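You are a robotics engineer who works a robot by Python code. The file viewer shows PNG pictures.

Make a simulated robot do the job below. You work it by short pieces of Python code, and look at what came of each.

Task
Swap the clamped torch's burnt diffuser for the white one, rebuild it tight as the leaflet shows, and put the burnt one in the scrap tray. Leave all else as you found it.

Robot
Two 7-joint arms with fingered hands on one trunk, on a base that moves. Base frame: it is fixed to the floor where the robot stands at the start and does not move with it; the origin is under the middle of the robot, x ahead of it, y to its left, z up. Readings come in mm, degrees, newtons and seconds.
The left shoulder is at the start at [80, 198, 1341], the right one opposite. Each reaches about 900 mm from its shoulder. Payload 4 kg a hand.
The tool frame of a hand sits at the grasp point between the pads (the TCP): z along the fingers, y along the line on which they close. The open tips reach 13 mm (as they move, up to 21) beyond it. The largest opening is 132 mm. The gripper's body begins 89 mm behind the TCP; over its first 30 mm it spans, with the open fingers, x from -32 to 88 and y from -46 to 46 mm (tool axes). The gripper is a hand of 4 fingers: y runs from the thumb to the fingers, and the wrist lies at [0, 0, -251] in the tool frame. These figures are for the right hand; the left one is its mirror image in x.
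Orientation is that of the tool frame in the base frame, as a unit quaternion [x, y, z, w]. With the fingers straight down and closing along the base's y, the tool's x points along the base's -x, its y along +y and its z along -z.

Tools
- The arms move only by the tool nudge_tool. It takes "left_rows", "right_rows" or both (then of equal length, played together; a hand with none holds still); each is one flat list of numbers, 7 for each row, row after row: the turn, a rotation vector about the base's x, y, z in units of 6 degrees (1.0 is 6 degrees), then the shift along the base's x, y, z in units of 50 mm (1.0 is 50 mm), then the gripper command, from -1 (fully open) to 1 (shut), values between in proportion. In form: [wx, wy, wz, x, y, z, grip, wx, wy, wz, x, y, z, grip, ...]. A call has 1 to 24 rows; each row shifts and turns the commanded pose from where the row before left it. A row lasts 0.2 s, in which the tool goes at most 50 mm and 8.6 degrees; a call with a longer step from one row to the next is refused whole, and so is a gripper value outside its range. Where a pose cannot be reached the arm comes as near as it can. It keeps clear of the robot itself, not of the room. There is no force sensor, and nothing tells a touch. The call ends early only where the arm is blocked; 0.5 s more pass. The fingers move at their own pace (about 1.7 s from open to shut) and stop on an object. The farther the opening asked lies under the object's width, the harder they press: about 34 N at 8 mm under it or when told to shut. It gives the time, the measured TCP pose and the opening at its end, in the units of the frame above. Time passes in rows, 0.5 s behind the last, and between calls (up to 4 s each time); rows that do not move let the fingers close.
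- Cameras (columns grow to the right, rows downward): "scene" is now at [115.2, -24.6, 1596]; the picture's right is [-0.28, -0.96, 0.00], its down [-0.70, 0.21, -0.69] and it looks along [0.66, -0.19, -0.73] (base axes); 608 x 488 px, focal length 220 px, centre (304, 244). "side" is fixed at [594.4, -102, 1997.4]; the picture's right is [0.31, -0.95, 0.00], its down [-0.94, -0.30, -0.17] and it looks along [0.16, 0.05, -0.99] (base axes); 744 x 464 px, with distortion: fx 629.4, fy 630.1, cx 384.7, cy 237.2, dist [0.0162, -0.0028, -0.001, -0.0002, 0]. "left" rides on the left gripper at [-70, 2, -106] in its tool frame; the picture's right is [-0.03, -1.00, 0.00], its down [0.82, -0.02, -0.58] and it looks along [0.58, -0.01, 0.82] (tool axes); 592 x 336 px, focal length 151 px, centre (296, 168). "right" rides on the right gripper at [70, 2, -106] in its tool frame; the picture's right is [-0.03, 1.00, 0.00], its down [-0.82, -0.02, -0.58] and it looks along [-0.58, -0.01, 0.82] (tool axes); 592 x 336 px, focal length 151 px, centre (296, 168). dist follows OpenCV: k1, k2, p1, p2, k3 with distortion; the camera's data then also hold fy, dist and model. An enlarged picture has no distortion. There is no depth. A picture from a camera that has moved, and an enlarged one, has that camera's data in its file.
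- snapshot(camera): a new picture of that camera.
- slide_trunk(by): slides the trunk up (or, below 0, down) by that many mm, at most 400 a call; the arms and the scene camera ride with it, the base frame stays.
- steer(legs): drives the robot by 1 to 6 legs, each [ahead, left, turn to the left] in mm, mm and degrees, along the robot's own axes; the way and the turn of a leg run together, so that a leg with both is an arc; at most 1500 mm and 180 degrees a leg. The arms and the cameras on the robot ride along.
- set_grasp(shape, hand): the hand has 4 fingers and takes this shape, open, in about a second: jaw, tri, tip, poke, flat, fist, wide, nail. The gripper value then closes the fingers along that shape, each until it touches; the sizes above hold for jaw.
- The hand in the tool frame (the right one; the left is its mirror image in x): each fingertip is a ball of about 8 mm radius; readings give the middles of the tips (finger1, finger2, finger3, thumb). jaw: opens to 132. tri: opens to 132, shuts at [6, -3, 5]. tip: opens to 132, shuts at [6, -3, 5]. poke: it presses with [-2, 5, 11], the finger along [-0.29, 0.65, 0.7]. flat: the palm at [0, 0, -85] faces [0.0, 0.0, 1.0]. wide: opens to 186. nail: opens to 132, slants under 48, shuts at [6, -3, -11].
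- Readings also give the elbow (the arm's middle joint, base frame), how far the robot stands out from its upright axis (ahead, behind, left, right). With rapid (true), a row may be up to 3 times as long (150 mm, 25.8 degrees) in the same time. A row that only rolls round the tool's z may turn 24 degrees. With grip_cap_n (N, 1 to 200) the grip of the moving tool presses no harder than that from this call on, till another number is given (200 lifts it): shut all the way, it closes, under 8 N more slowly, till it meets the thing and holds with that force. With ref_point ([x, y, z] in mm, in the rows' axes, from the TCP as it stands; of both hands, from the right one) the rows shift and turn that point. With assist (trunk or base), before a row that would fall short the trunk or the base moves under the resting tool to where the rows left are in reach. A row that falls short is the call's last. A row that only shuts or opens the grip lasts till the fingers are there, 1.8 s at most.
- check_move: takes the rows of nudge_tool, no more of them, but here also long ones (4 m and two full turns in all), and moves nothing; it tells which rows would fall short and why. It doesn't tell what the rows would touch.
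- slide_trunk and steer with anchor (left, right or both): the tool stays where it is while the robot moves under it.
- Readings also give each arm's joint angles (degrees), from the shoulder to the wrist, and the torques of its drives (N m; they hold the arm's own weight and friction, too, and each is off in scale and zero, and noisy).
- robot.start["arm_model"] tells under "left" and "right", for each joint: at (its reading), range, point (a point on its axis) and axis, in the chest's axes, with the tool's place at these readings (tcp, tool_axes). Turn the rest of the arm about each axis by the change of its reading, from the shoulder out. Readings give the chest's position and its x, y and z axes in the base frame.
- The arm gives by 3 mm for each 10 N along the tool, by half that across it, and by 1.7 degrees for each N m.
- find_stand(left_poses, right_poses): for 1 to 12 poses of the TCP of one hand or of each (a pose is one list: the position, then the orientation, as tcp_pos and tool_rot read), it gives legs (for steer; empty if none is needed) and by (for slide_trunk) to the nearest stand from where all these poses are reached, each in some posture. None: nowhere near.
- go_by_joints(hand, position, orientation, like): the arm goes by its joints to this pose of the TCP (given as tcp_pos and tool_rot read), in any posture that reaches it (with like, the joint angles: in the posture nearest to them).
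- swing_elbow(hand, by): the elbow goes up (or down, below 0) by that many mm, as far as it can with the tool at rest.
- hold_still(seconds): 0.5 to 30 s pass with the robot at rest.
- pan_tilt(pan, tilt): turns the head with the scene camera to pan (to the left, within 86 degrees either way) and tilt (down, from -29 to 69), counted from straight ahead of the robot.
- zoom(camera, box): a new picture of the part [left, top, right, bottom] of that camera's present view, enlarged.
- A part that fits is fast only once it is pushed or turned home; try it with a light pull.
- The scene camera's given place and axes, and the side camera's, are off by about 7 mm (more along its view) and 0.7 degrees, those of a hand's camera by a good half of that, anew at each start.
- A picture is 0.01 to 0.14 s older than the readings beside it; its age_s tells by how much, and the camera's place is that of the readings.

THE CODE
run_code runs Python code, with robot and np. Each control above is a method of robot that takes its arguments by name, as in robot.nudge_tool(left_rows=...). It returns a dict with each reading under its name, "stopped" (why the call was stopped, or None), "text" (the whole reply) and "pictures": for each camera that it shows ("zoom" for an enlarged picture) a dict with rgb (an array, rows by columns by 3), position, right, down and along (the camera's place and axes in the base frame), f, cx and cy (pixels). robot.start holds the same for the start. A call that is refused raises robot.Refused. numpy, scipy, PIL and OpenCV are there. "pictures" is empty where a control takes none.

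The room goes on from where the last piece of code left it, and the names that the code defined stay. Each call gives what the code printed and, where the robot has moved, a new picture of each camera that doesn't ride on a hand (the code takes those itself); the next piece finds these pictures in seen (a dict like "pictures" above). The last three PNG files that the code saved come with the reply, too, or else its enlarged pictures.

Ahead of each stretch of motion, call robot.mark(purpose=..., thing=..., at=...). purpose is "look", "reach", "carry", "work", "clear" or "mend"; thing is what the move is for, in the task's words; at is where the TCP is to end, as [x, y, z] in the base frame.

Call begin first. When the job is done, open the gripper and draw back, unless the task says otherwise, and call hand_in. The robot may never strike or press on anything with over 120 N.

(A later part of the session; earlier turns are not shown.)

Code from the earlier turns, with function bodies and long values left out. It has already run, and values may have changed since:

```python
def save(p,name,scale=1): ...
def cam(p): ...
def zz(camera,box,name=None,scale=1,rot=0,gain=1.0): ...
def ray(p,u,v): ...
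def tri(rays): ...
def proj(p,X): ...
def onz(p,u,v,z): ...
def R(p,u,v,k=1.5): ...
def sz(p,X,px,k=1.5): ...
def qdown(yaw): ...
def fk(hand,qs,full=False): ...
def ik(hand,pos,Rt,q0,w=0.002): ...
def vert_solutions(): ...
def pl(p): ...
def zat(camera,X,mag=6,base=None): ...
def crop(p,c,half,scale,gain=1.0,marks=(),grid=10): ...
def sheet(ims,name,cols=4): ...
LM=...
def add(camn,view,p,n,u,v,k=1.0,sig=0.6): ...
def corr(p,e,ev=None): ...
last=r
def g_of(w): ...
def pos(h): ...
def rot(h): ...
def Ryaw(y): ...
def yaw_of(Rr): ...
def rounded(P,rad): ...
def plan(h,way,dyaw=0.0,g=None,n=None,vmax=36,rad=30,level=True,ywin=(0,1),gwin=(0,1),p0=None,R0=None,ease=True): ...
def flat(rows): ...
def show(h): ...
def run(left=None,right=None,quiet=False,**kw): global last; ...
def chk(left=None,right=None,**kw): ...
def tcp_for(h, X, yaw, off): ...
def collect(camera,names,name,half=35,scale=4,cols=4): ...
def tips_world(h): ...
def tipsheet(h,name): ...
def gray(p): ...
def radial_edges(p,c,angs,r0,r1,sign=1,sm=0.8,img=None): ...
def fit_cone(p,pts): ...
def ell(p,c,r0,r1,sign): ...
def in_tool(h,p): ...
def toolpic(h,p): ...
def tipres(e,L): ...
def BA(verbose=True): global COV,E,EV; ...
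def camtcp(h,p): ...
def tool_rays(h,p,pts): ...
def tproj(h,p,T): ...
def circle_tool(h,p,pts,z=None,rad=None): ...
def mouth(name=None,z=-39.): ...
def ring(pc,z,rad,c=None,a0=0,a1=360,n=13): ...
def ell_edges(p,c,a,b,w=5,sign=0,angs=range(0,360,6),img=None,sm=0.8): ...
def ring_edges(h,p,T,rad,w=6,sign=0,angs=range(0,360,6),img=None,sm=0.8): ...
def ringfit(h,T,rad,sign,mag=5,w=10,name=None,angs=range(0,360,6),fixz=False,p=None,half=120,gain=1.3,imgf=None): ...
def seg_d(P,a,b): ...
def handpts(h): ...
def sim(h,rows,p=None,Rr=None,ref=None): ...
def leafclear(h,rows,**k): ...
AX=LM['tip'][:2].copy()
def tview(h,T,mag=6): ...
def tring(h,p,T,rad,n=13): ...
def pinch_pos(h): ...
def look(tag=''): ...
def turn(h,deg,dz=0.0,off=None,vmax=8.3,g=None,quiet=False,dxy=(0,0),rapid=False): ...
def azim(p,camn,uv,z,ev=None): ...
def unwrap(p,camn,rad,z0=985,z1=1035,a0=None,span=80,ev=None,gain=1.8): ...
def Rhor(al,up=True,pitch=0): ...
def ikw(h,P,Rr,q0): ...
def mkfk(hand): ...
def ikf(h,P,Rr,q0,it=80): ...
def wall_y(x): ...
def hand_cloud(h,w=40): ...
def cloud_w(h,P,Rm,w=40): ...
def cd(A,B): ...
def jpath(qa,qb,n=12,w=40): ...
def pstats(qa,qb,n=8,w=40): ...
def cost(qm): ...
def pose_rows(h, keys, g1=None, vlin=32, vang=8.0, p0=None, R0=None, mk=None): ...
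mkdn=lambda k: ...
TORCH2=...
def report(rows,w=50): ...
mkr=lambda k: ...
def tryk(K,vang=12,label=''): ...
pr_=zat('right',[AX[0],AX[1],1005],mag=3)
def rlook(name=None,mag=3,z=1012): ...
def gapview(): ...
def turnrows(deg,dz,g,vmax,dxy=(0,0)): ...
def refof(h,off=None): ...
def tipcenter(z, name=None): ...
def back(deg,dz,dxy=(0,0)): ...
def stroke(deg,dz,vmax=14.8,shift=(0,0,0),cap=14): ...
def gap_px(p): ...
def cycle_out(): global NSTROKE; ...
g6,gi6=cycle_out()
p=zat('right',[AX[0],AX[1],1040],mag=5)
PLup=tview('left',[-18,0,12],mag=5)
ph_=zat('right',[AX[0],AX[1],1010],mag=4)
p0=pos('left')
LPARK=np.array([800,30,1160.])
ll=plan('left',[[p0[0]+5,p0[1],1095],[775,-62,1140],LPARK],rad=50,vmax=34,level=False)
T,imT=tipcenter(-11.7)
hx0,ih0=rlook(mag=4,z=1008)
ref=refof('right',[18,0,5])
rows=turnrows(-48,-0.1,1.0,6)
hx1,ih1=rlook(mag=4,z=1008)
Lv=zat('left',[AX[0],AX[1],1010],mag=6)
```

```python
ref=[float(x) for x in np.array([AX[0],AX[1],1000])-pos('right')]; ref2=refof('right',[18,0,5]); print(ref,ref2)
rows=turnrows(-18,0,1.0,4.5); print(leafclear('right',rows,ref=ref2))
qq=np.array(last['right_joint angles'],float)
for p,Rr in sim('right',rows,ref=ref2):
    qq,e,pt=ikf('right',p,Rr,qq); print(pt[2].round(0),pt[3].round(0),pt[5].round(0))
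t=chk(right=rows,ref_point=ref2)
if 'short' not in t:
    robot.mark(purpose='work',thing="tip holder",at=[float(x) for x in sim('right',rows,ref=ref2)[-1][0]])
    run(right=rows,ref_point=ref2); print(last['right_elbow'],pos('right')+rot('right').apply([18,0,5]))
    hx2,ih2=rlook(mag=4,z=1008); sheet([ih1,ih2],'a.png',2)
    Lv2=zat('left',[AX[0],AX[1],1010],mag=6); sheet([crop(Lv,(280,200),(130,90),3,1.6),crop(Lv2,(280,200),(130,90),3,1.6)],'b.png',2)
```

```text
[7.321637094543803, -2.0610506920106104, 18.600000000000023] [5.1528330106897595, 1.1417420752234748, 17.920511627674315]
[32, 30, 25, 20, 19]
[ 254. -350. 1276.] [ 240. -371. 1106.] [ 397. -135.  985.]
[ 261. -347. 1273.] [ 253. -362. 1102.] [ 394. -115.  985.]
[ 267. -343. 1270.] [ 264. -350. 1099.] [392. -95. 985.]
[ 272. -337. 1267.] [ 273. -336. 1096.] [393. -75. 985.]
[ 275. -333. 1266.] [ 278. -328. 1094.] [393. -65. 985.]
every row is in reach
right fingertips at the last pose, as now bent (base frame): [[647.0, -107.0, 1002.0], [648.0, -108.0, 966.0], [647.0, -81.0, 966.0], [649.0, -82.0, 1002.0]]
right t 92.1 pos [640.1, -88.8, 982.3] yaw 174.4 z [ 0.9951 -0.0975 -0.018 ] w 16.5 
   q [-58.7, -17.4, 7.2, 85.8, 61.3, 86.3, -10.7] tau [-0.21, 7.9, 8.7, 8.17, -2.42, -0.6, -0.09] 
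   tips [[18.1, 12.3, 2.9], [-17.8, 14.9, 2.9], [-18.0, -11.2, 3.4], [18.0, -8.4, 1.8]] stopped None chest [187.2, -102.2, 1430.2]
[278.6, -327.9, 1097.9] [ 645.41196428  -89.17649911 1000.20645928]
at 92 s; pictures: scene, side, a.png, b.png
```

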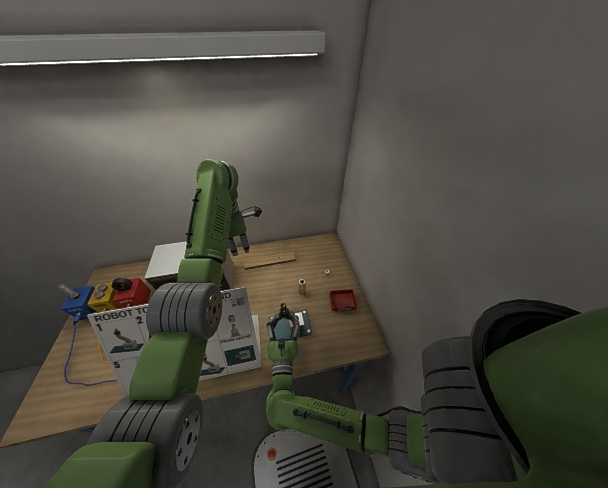

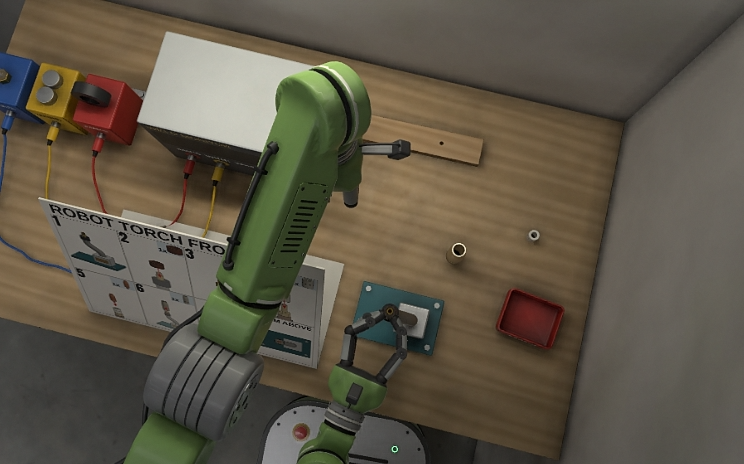

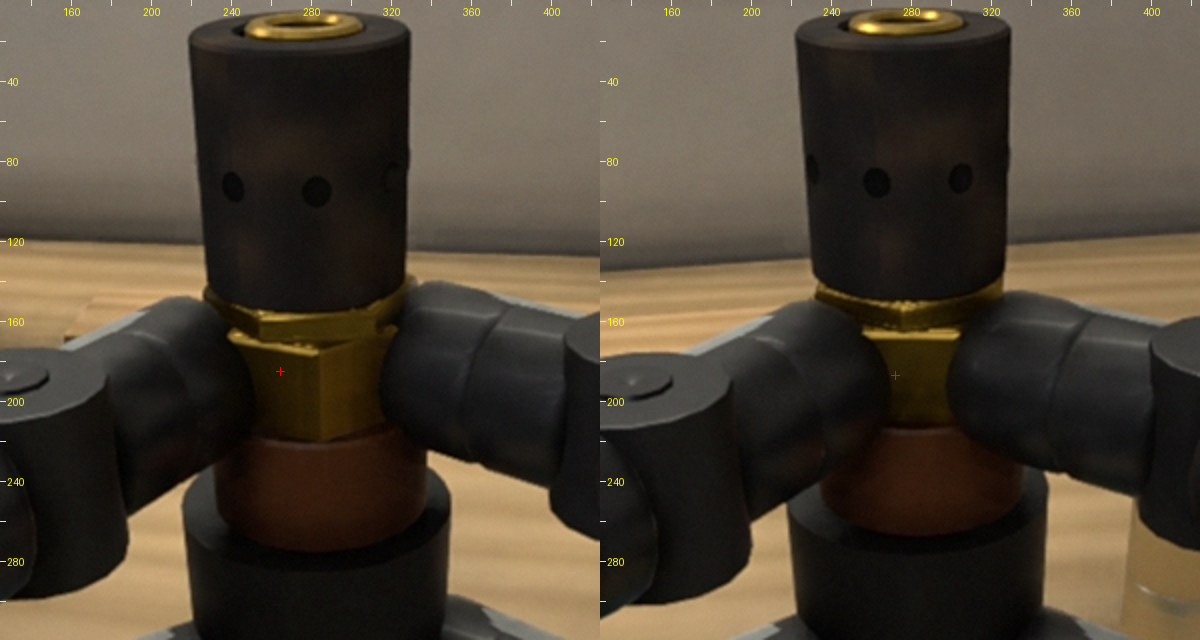

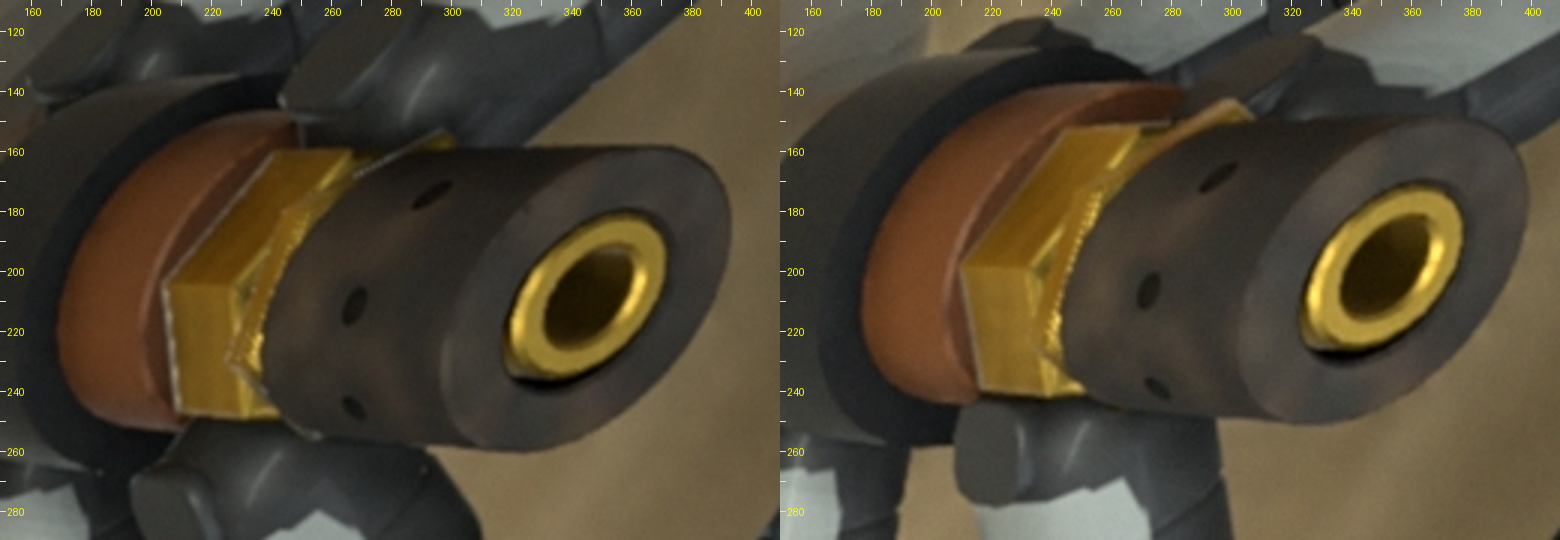

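```python
robot.mark(purpose='reach',thing="burnt diffuser",at=[646,-91,1039])
run(right=[[0,0,0,0,0,0,g_of(42)]])
p0=pos('right'); Rr=rot('right'); print(p0+Rr.apply([18,0,5]))
tg=np.array([AX[0],AX[1],1021.0])-Rr.apply([-18,0,5]); print(tg)
rows=plan('right',[tg],n=5,level=False); print(leafclear('right',rows)); t=chk(right=rows)
if 'short' not in t:
    run(right=rows)
    p=tview('right',[-18,0,5],mag=4); crop(p,tproj('right',p,[-18,0,5]),(150,130),3,1.8,[tproj('right',p,[-18,0,5])],20).save('a.png')
    PDf=p
    St=zat('side',[AX[0],AX[1],1025],mag=6); crop(St,proj(corr(St,E['side']),[AX[0],AX[1],1025]),(200,150),3,1.5,[],20).save('b.png')
```

```text
right t 94.4 pos [644.5, -90.9, 983.3] yaw 174.0 z [ 0.9945 -0.1045 -0.0054] w 42.3 
   q [-58.0, -17.1, 7.1, 85.4, 60.4, 86.4, -10.2] tau [-0.88, 3.63, 6.45, 6.78, -1.19, -0.22, -0.02] 
   tips [[17.3, 29.1, 4.4], [-17.5, 30.0, 5.4], [-17.9, -28.9, 5.5], [18.2, -28.5, 4.0]] stopped None chest [190.5, -102.6, 1429.0]
[ 649.57956176  -91.32634345 1001.27265377]
[ 646.0561394   -90.84196315 1039.0261938 ]
[21, 23, 24, 22, 22]
every row is in reach
right fingertips at the last pose, as now bent (base frame): [[648.0, -120.0, 1057.0], [648.0, -120.0, 1021.0], [654.0, -63.0, 1021.0], [655.0, -63.0, 1057.0]]
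right t 95.9 pos [646.8, -91.5, 1039.6] yaw 173.9 z [ 0.9944 -0.1059 -0.0054] w 42.3 
   q [-57.6, -22.3, 12.3, 95.2, 63.9, 85.3, -20.0] tau [-0.77, 3.96, 6.51, 7.11, -1.31, -0.34, -0.05] 
   tips [[17.3, 29.1, 4.4], [-17.5, 30.0, 5.4], [-17.9, -28.9, 5.5], [18.2, -28.5, 4.0]] stopped None chest [190.6, -102.6, 1429.0]
at 96 s; pictures: scene, side, a.png, b.png
```

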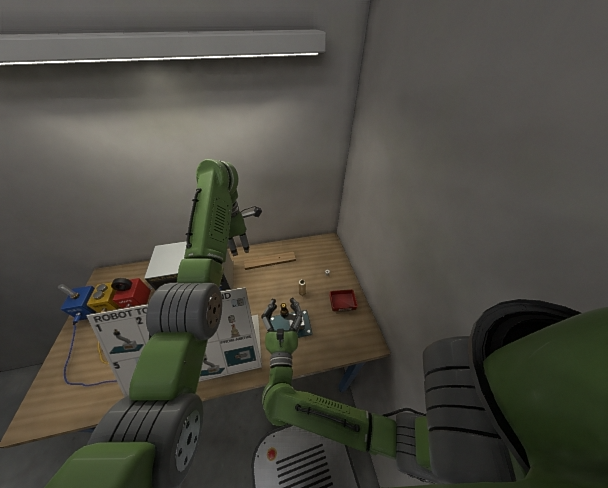

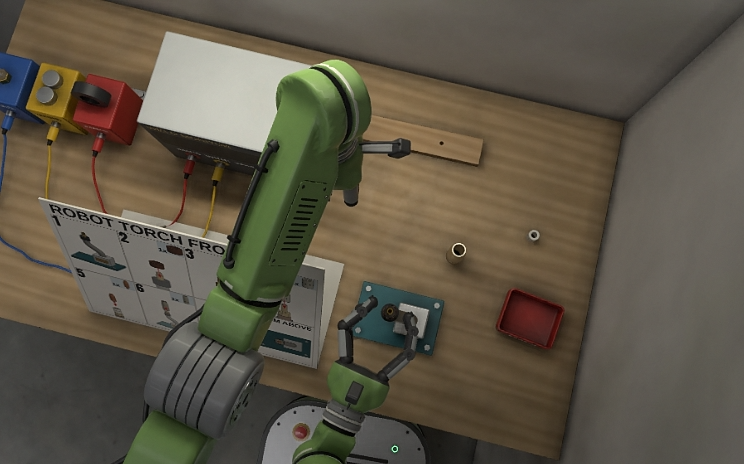

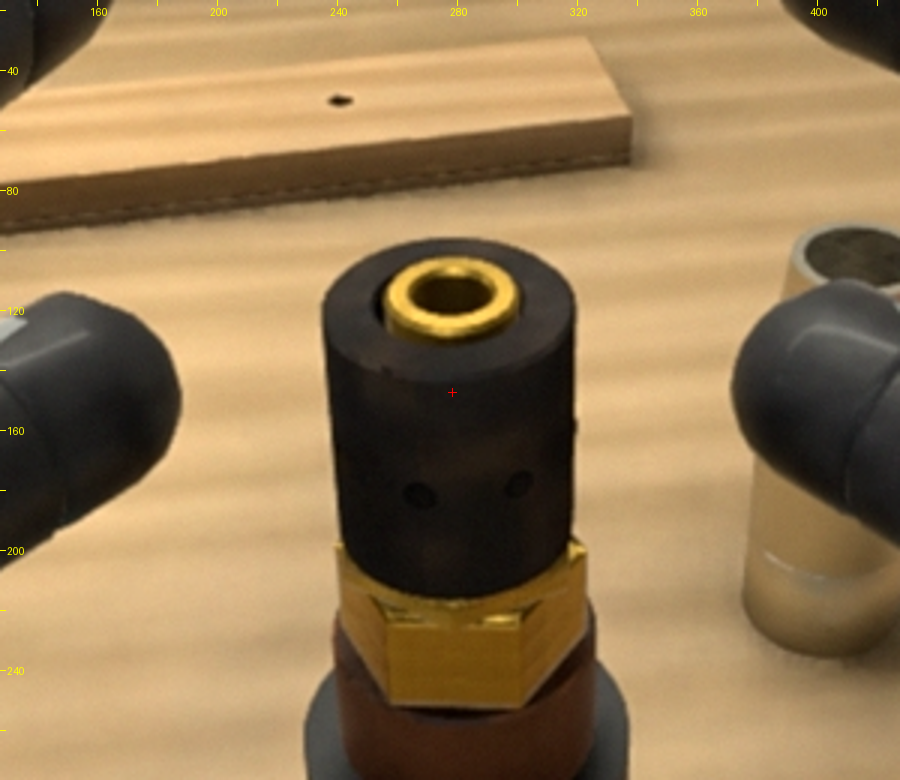

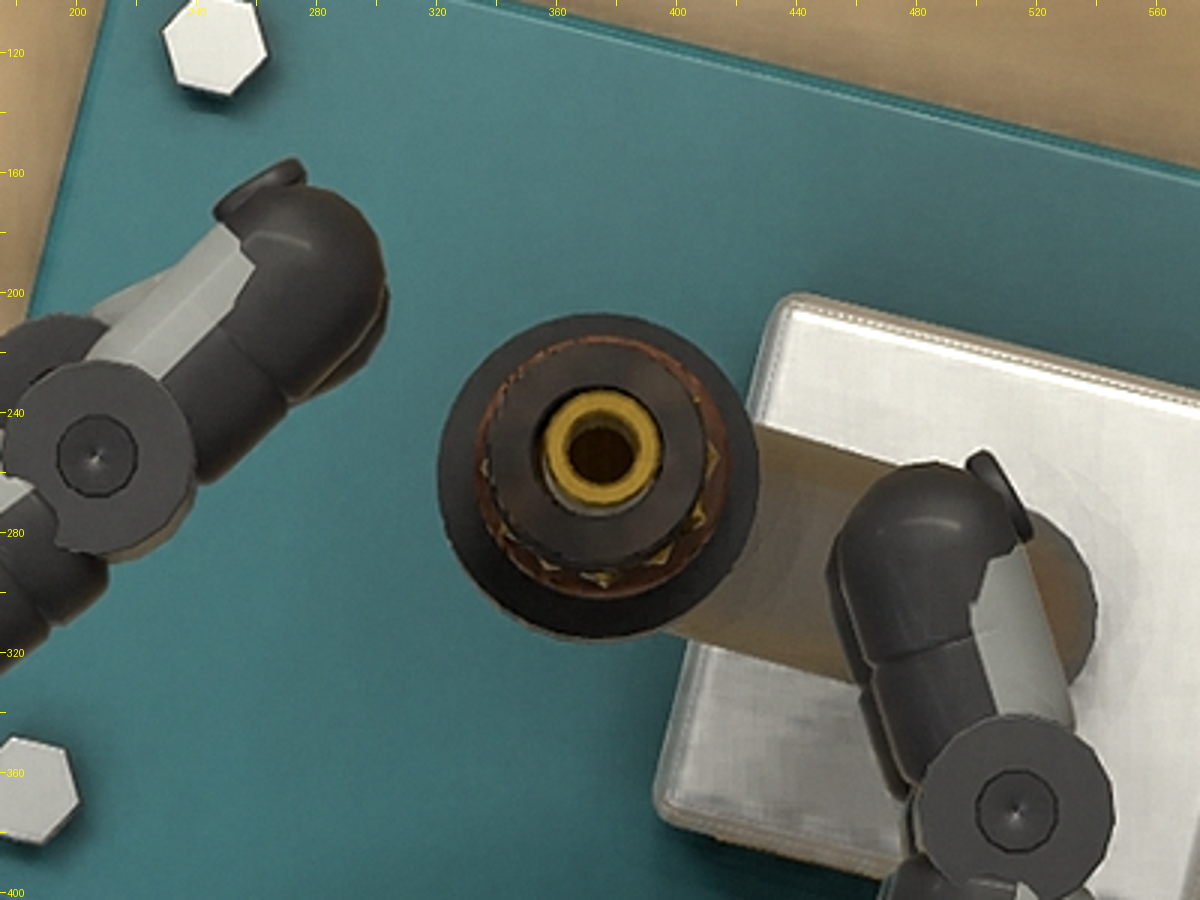

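```python
robot.mark(purpose='carry',thing="burnt diffuser",at=[float(x) for x in pos('right')+[0,0,30]])
run(right=[[0,0,0,0,0,0,1.0],[0,0,0,0,0,0,1.0]]+[[0,0,0,0,0,x/50,1.0] for x in (2,5,7,7,6,3)],grip_cap_n=10)
p=tview('right',[-28,0,5],mag=3); crop(p,tproj('right',p,[-28,0,5]),(150,130),3,1.8,[],20).save('a.png')
Ts=zat('side',[718,-328,880],mag=6); Tc=zat('scene',[718,-328,880],mag=6)
crop(Ts,(372,232),(260,220),2,1.5,[],20).save('b.png'); crop(Tc,(304,244),(130,110),4,1.5,[],20).save('c.png')
```

```text
right t 99.5 pos [646.7, -90.9, 1069.6] yaw 174.0 z [ 0.9945 -0.1045 -0.0055] w 5.5 
   q [-57.7, -24.5, 15.0, 100.0, 65.6, 85.3, -25.6] tau [-0.63, 3.61, 6.77, 6.81, -1.39, -0.4, 0.0] 
   tips [[18.2, 4.9, 3.7], [-18.1, 15.1, 4.3], [-18.1, -13.7, 4.6], [18.1, -5.1, 4.6]] stopped None chest [190.6, -102.7, 1429.0]
at 99 s; pictures: scene, side, a.png, b.png, c.png
```

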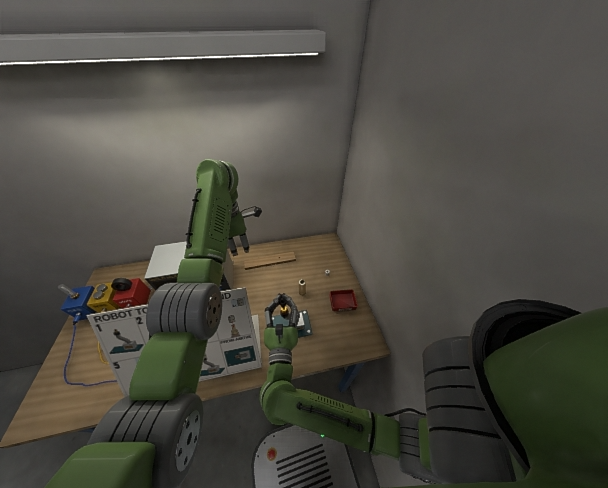

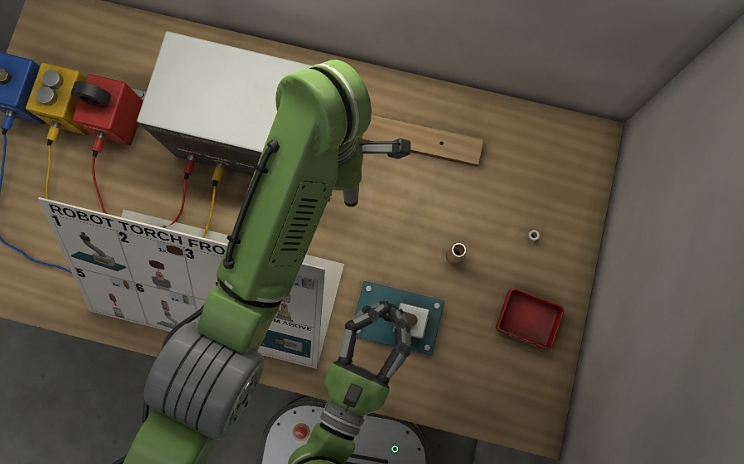

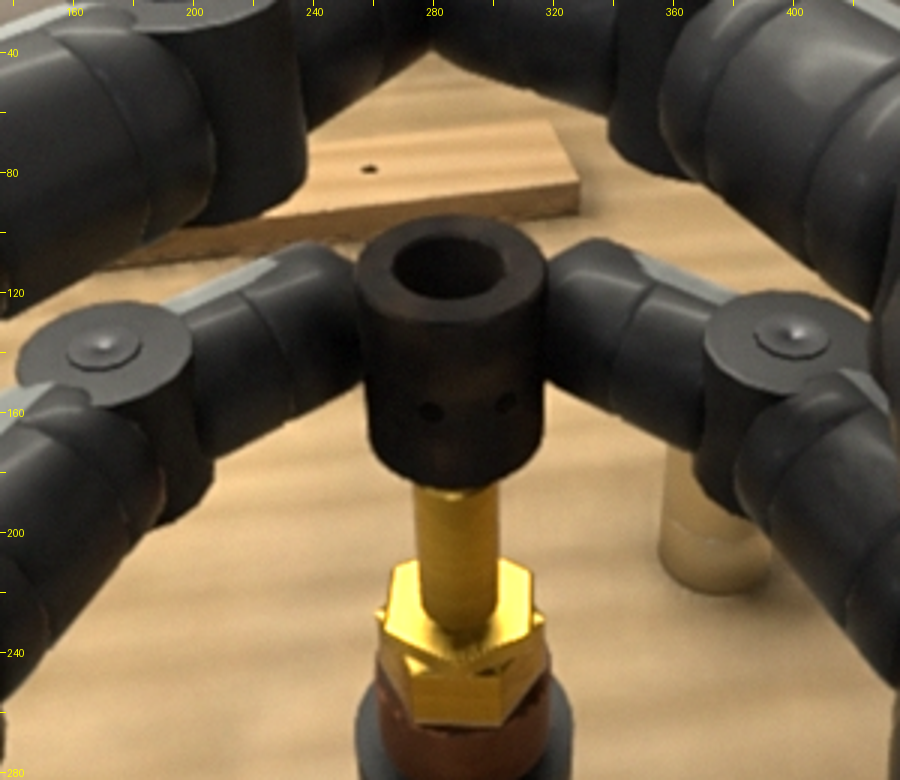

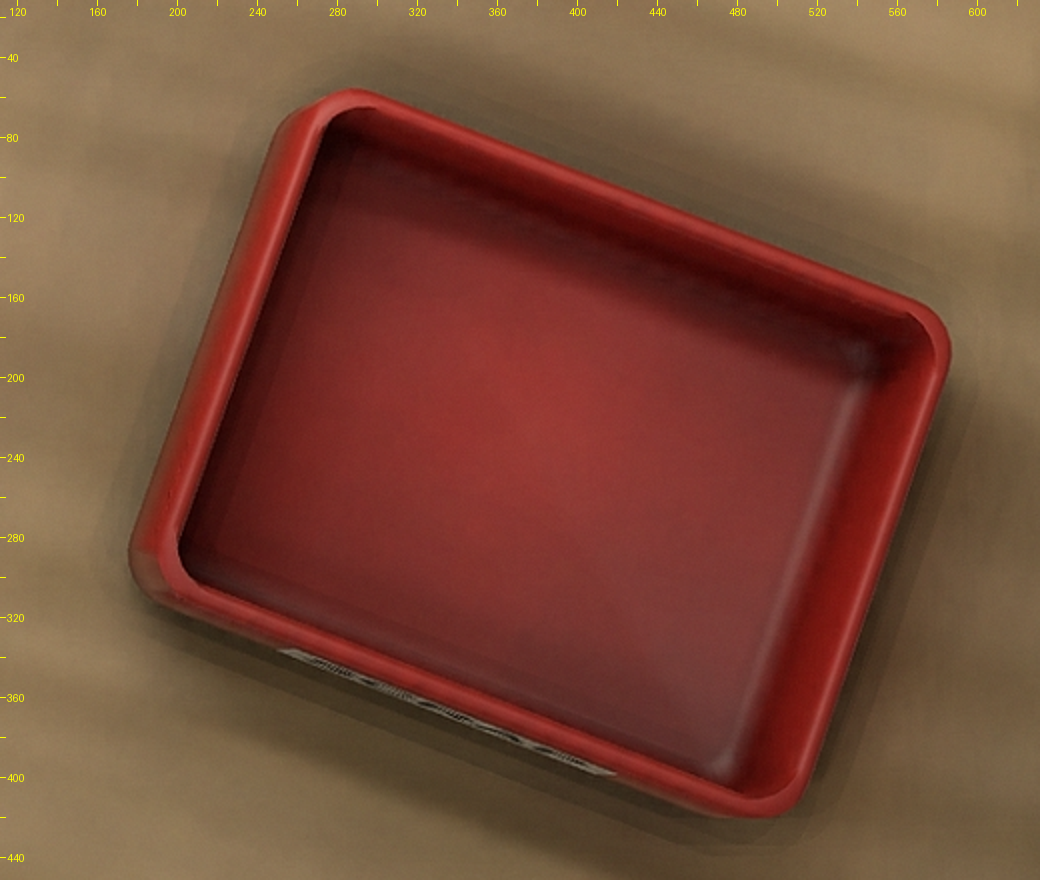

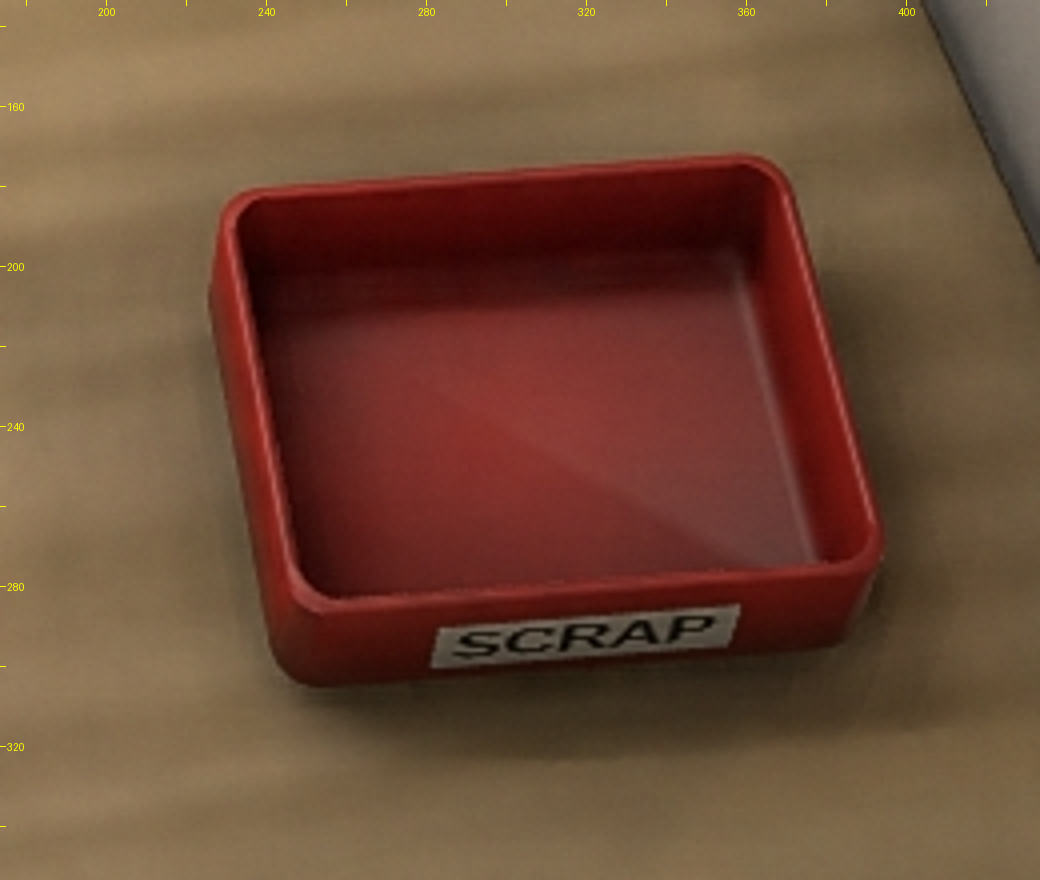

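```python
pS=corr(Ts,E['side'],EV['s']); pC=corr(Tc,E['scene'])
cs=[]
for a_,b_ in [((280,68),(234,185.5)),((578,174),(363,176.5)),((501,408),(389,273)),((202,297),(249,282))]:
    X,e=tri([ray(pS,*a_),ray(pC,*b_)]); cs.append(X); print(X.round(1),np.round(e,1))
cs=np.array(cs); zr=cs[:,2].mean()
inn=np.array([onz(pS,*uv,zr) for uv in [(278,58),(585,171),(503,417),(196,299)]]); print(inn.round(1)); TC=inn.mean(0); dd=(inn[0]+inn[3]-inn[1]-inn[2])/2; TY=np.degrees(np.arctan2(-dd[0],dd[1])); print(TC,TY,np.linalg.norm(dd),np.linalg.norm(inn[0]-inn[3]))
print('floor corner',tri([ray(pS,541,190),ray(pC,357,199)]))
LC=cloud_w('left',pos('left'),rot('left').as_matrix(),10)
p0=pos('right'); zc=rot('right').as_matrix()[:,2]; a0=np.degrees(np.arctan2(zc[1],zc[0])); b0=np.degrees(np.arcsin(-zc[2]))
print(np.degrees((mkr([*p0,a0,b0,-180])[1]*rot('right').inv()).magnitude()))
KEYS=[[*p0,a0,b0,-180],[680,-185,1082,-14,18,-140],[712,-290,1040,-12,55,-60],[TC[0],TC[1],960,TY-1,86,-6],[TC[0],TC[1],915,TY,90,0]]
rows=pose_rows('right',KEYS,mk=mkr,vang=11.5,vlin=38); print(len(rows))
TORCH2=TORCH2[2:]
CH=np.array(last['chest position']); report(rows,14); print(leafclear('right',rows)); t=chk(right=rows[:24])
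```

```text
[ 758.6 -284.2  894.1] [0.4 0.4]
[ 756.3 -376.2  888.1] [0.3 0.3]
[ 684.3 -372.6  886.7] [0.4 0.4]
[ 688.1 -279.5  893.1] [1. 1.]
[[ 761.8 -283.1  890.5]
 [ 757.3 -377.6  890.5]
 [ 681.6 -373.3  890.5]
 [ 687.1 -279.5  890.5]]
[ 721.96180106 -328.36756222  890.48194315] -3.020552904870106 94.25426375610394 74.84744028413598
floor corner (array([ 751.11351117, -372.81682136,  867.49523332]), [0.5212256111107514, 0.5212256111108517])
0.17883378508429404
20
1 [ 650.  -99. 1071.] [-56. -25.  15. 101.  68.  85. -24.] e 0.0 wall 50 low 996 things 7 left 137
2 [ 656. -117. 1075.] [-53. -27.  16. 105.  72.  84. -21.] e 0.0 wall 48 low 1009 things 11 left 133
3 [ 665. -142. 1079.] [-49. -28.  18. 109.  79.  83. -17.] e 0.0 wall 48 low 1028 things 26 left 127
4 [ 673. -164. 1081.] [-44. -30.  19. 113.  86.  82. -13.] e 0.0 wall 50 low 1034 things 45 left 130
5 [ 680. -184. 1082.] [-38. -31.  20. 116.  94.  81.  -9.] e 0.0 wall 54 low 1032 things 65 left 137
6 [ 685. -202. 1081.] [-33. -32.  21. 119. 103.  80.  -6.] e 0.0 wall 59 low 1030 things 86 left 145
7 [ 690. -218. 1078.] [-27. -32.  22. 121. 111.  80.  -4.] e 0.0 wall 67 low 1029 things 100 left 160
8 [ 695. -233. 1074.] [-21. -31.  22. 122. 119.  81.  -2.] e 0.0 wall 76 low 1028 things 108 left 179
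9 [ 699. -247. 1068.] [-15. -30.  23. 123. 125.  85.  -0.] e 0.0 wall 85 low 1028 things 111 left 195
10 [ 703. -260. 1062.] [ -9. -28.  25. 122. 130.  90.   2.] e 0.0 wall 94 low 1029 things 113 left 193
11 [ 707. -272. 1054.] [ -5. -25.  26. 120. 133.  96.   4.] e 0.0 wall 98 low 1026 things 114 left 194
12 [ 710. -282. 1046.] [ -0. -23.  27. 118. 135. 103.   7.] e 0.0 wall 91 low 1019 things 117 left 199
13 [ 713. -292. 1038.] [  3. -19.  28. 114. 135. 110.  10.] e 0.0 wall 78 low 1013 things 121 left 206
14 [ 715. -301. 1029.] [  7. -16.  29. 110. 135. 118.  13.] e 0.0 wall 62 low 1005 things 114 left 218
15 [ 717. -310. 1018.] [  9. -12.  30. 104. 133. 125.  16.] e 0.0 wall 49 low 995 things 106 left 228
16 [ 720. -319. 1003.] [ 12.  -8.  30.  98. 131. 132.  19.] e 0.0 wall 38 low 983 things 94 left 237
17 [ 721. -326.  984.] [ 13.  -3.  29.  90. 128. 137.  24.] e 0.0 wall 31 low 966 things 77 left 234
18 [ 722. -328.  952.] [ 14.   2.  25.  83. 128. 137.  32.] e 0.0 wall 28 low 937 things 48 left 233
19 [ 722. -328.  926.] [ 14.   5.  21.  80. 131. 133.  37.] e 0.0 wall 27 low 912 things 25 left 236
20 [ 722. -328.  915.] [ 14.   6.  19.  78. 132. 131.  40.] e 0.0 wall 27 low 901 things 16 left 238
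[31, 46, 68, 92, 116, 142, 168, 193, 217, 220, 223, 226, 230, 236, 246, 260, 271, 275, 279, 281]
every row is in reach
right fingertips at the last pose, as now bent (base frame): [[704.0, -322.0, 911.0], [741.0, -314.0, 911.0], [739.0, -343.0, 911.0], [704.0, -333.0, 911.0]]
at 99 s; pictures: scene, side
```

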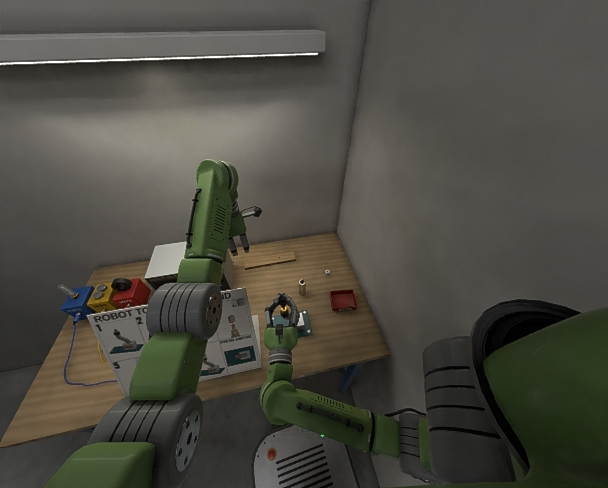

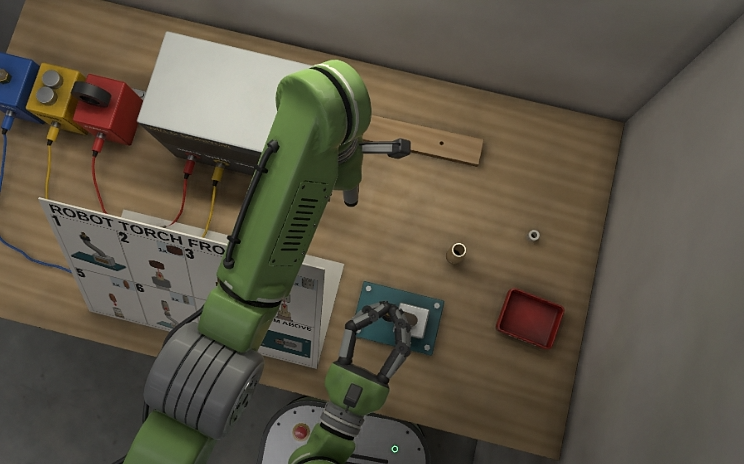

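```python
robot.mark(purpose='carry',thing="burnt diffuser",at=[float(TC[0]),float(TC[1]),882.0])
run(right=rows,rapid=True)
p=robot.snapshot(camera='right')['pictures']['right']; PTr=zz('right',[176,60,416,230]); pc=corr(PTr,E['right'])
crop(PTr,(296,168),(296,168),2,1.6,[proj(pc,x) for x in inn],0).save('a.png')
PW0=collect('right',['white'],'b.png',half=70,scale=3)
```

```text
right t 103.8 pos [720.6, -330.4, 914.7] yaw -3.0 z [-0.0059  0.0022 -1.    ] w 5.5 
   q [13.9, 5.7, 20.5, 78.7, 131.4, 132.7, 38.5] tau [-1.07, 12.21, 9.93, 6.78, -0.13, -0.02, -0.04] 
   tips [[18.2, 4.9, 3.7], [-18.0, 12.9, 4.1], [-18.1, -13.7, 4.6], [18.1, -5.1, 4.6]] stopped None chest [191.1, -102.2, 1425.8]
at 104 s; pictures: scene, side, a.png, b.png
```

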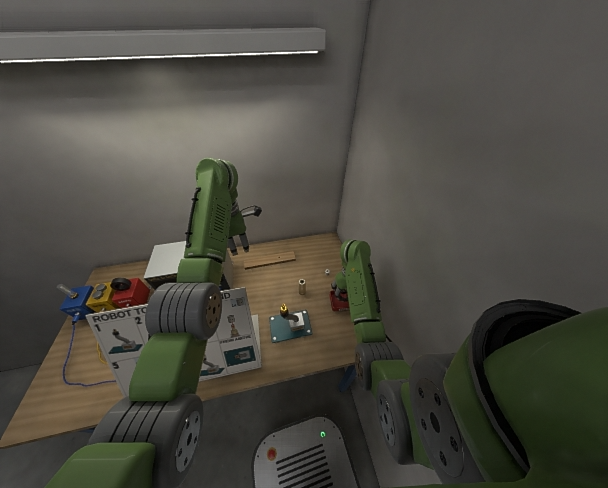

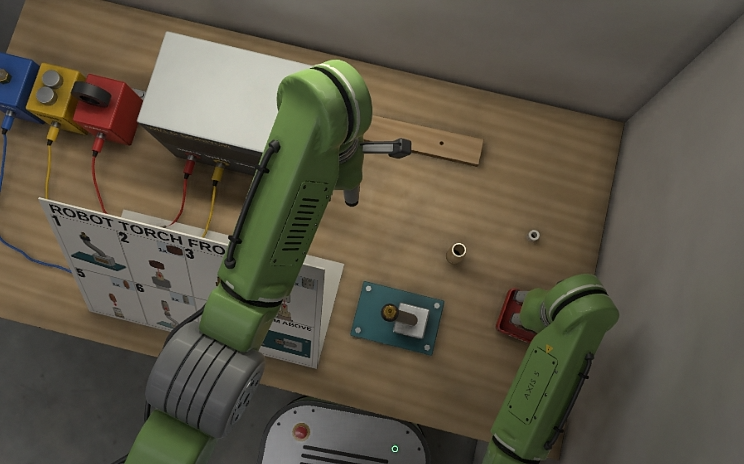

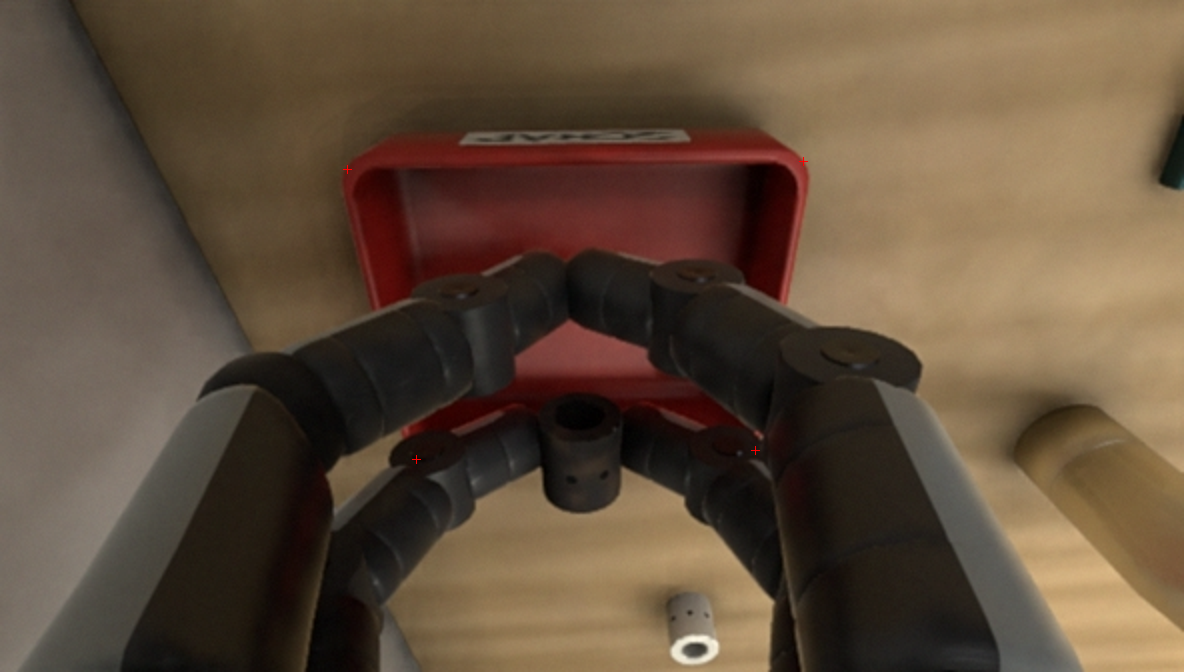

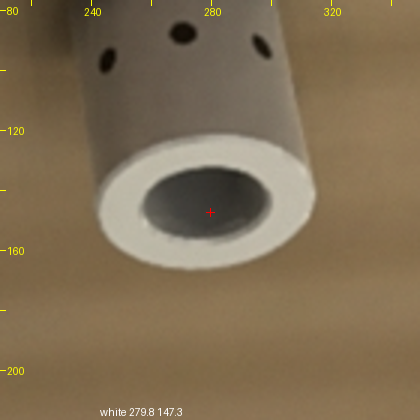

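```python
ct,Rt=camtcp('right',PTr); cur=(ct+pos('right'))/2; print(ct,cur)
d=np.array([TC[0]-1,TC[1],881.5])-cur; print(d)
p0=pos('right'); rows=plan('right',[p0+[d[0],d[1],-12],p0+d],n=5,rad=6,level=False)
run(right=rows+[[0,0,0,0,0,0,1.0]])
robot.mark(purpose='clear',thing="burnt diffuser",at=[float(x) for x in p0+d+[0,0,40]])
run(right=[[0,0,0,0,0,0,g_of(24)]])
zz('right',[176,60,416,230],'a.png',2,0,1.6)
```

```text
[ 721.51918773 -329.60867623  914.6045253 ] [ 721.05959387 -330.00433811  914.65226265]
[ -0.09779281   1.6367759  -33.15226265]
right t 105.2 pos [722.1, -327.9, 880.7] yaw -3.0 z [-0.0039  0.0041 -1.    ] w 5.5 
   q [13.7, 7.3, 15.8, 76.4, 137.0, 123.9, 44.2] tau [-0.92, 11.59, 10.16, 7.26, -0.2, 0.04, -0.08] 
   tips [[18.2, 4.9, 3.7], [-18.0, 12.9, 4.1], [-18.1, -13.7, 4.6], [18.1, -5.1, 4.6]] stopped None chest [191.2, -102.2, 1425.8]
right t 106.1 pos [722.0, -327.8, 880.8] yaw -3.0 z [-0.0039  0.0041 -1.    ] w 23.7 
   q [13.7, 7.3, 15.8, 76.5, 137.0, 123.9, 44.2] tau [-1.01, 11.75, 9.64, 6.82, -0.18, 0.04, -0.09] 
   tips [[17.3, 20.7, 4.4], [-18.0, 20.3, 5.0], [-17.9, -19.1, 5.5], [18.0, -18.9, 4.6]] stopped None chest [191.1, -102.1, 1425.8]
at 106 s; pictures: scene, side, a.png
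```

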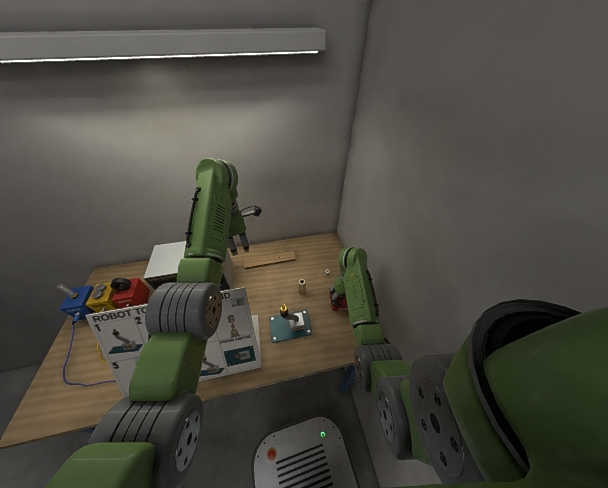

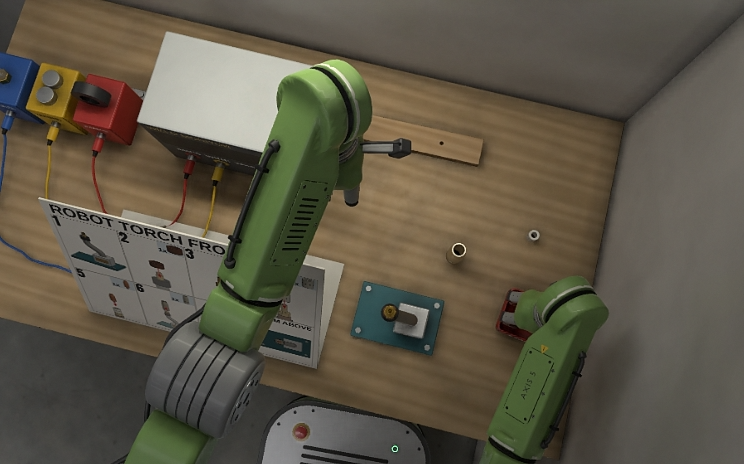

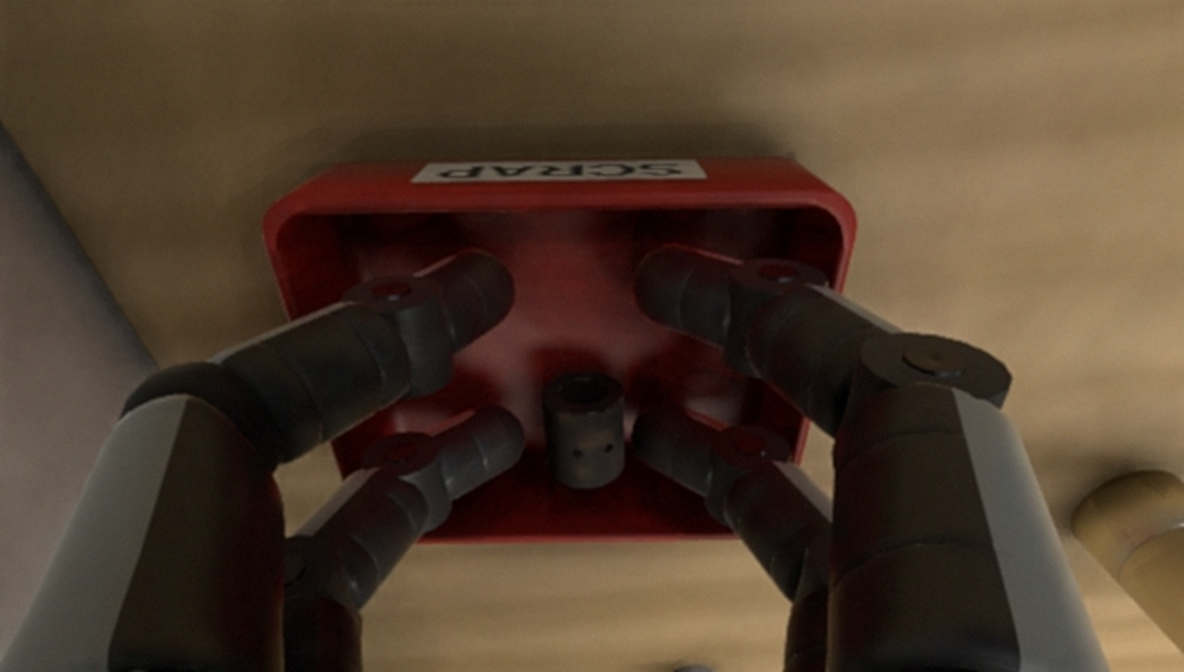

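```python
FAR=np.array([-18,0,5.]); p0=pos('right'); yw=yaw_of(rot('right'))
tg=tcp_for('right',[LM['white'][0],LM['white'][1],905],yw,FAR); print(tg)
rows=plan('right',[[p0[0],p0[1],930],[tg[0]-10,tg[1],930],tg],g=g_of(40),rad=25,vmax=30,gwin=(0.3,0.8),level=True); print(len(rows)); t=chk(right=rows)
if 'short' not in t:
    robot.mark(purpose='reach',thing="white diffuser",at=[float(x) for x in tg])
    run(right=rows)
    T0=rot('right').inv().apply(LM['white']-pos('right')); print(T0)
    PW1=tview('right',T0,mag=6)
    crop(PW1,tproj('right',PW1,T0),110,3,1.4,tring('right',PW1,T0,9.5),20).save('a.png')
```

```text
[ 849.40728924 -294.68276259  910.        ]
9
every row is in reach
right fingertips at the last pose, as now bent (base frame): [[832.0, -273.0, 906.0], [868.0, -275.0, 906.0], [866.0, -315.0, 906.0], [830.0, -312.0, 906.0]]
right t 108.4 pos [849.0, -293.0, 911.0] yaw -3.0 z [-0.0059  0.0022 -1.    ] w 39.9 
   q [8.9, 39.1, 3.9, 47.7, 144.4, 110.6, 56.3] tau [-0.92, 18.18, 11.59, 6.68, -0.18, -0.06, -0.05] 
   tips [[17.5, 28.0, 5.6], [-18.5, 28.0, 4.8], [-18.9, -27.8, 4.8], [17.9, -28.1, 5.1]] stopped None chest [192.4, -102.2, 1426.2]
[-18.67035969  -1.7131476   29.07234155]
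at 108 s; pictures: scene, side, a.png
```

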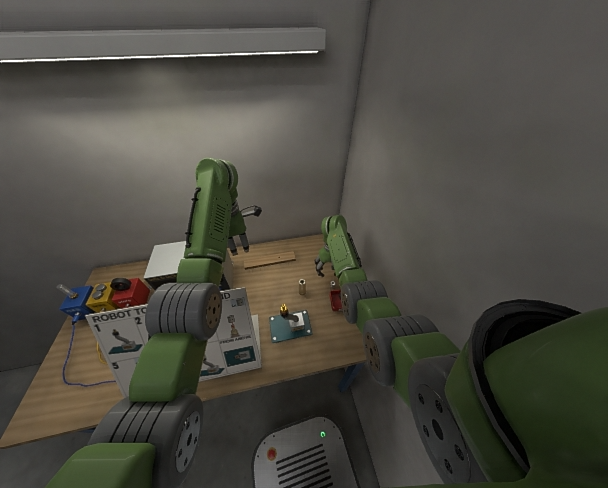

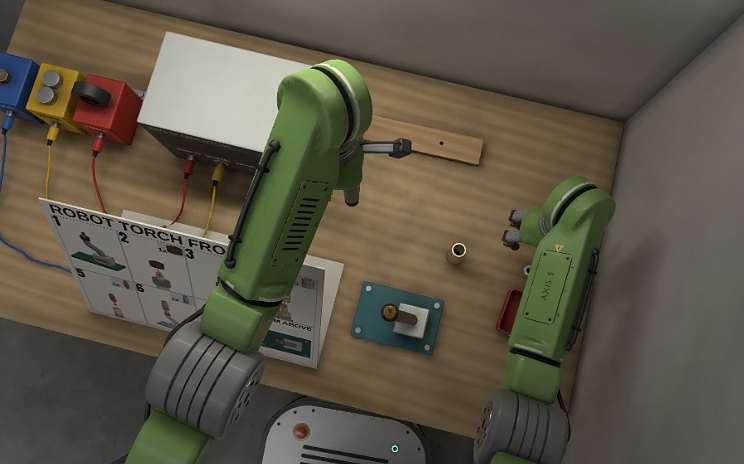

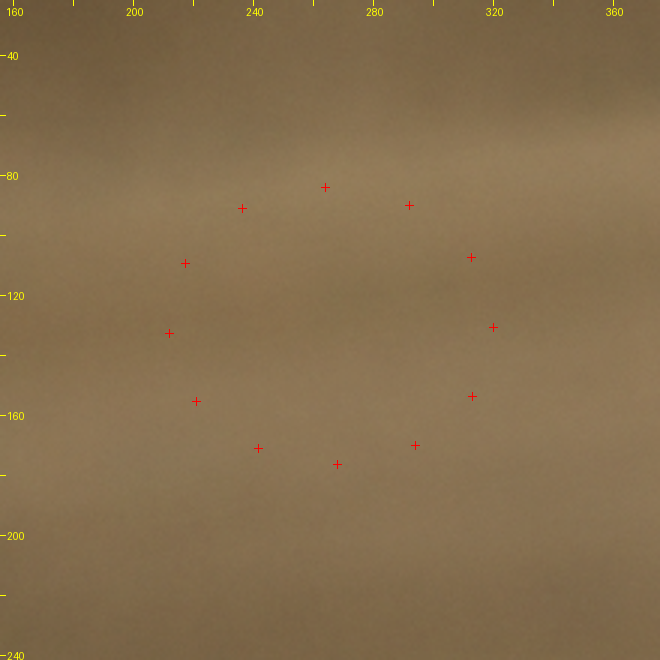

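```python
r=robot.snapshot(camera='right'); PRx=r['pictures']['right']; save(PRx,'a.png',2)
Sx=zz('side',[470,200,594,330],'b.png',1.5,0,1.4)
Lx=zat('left',[820,-295,875],mag=4); save(Lx,'c.png',2)
```

```text
at 108 s; pictures: a.png, b.png, c.png
```

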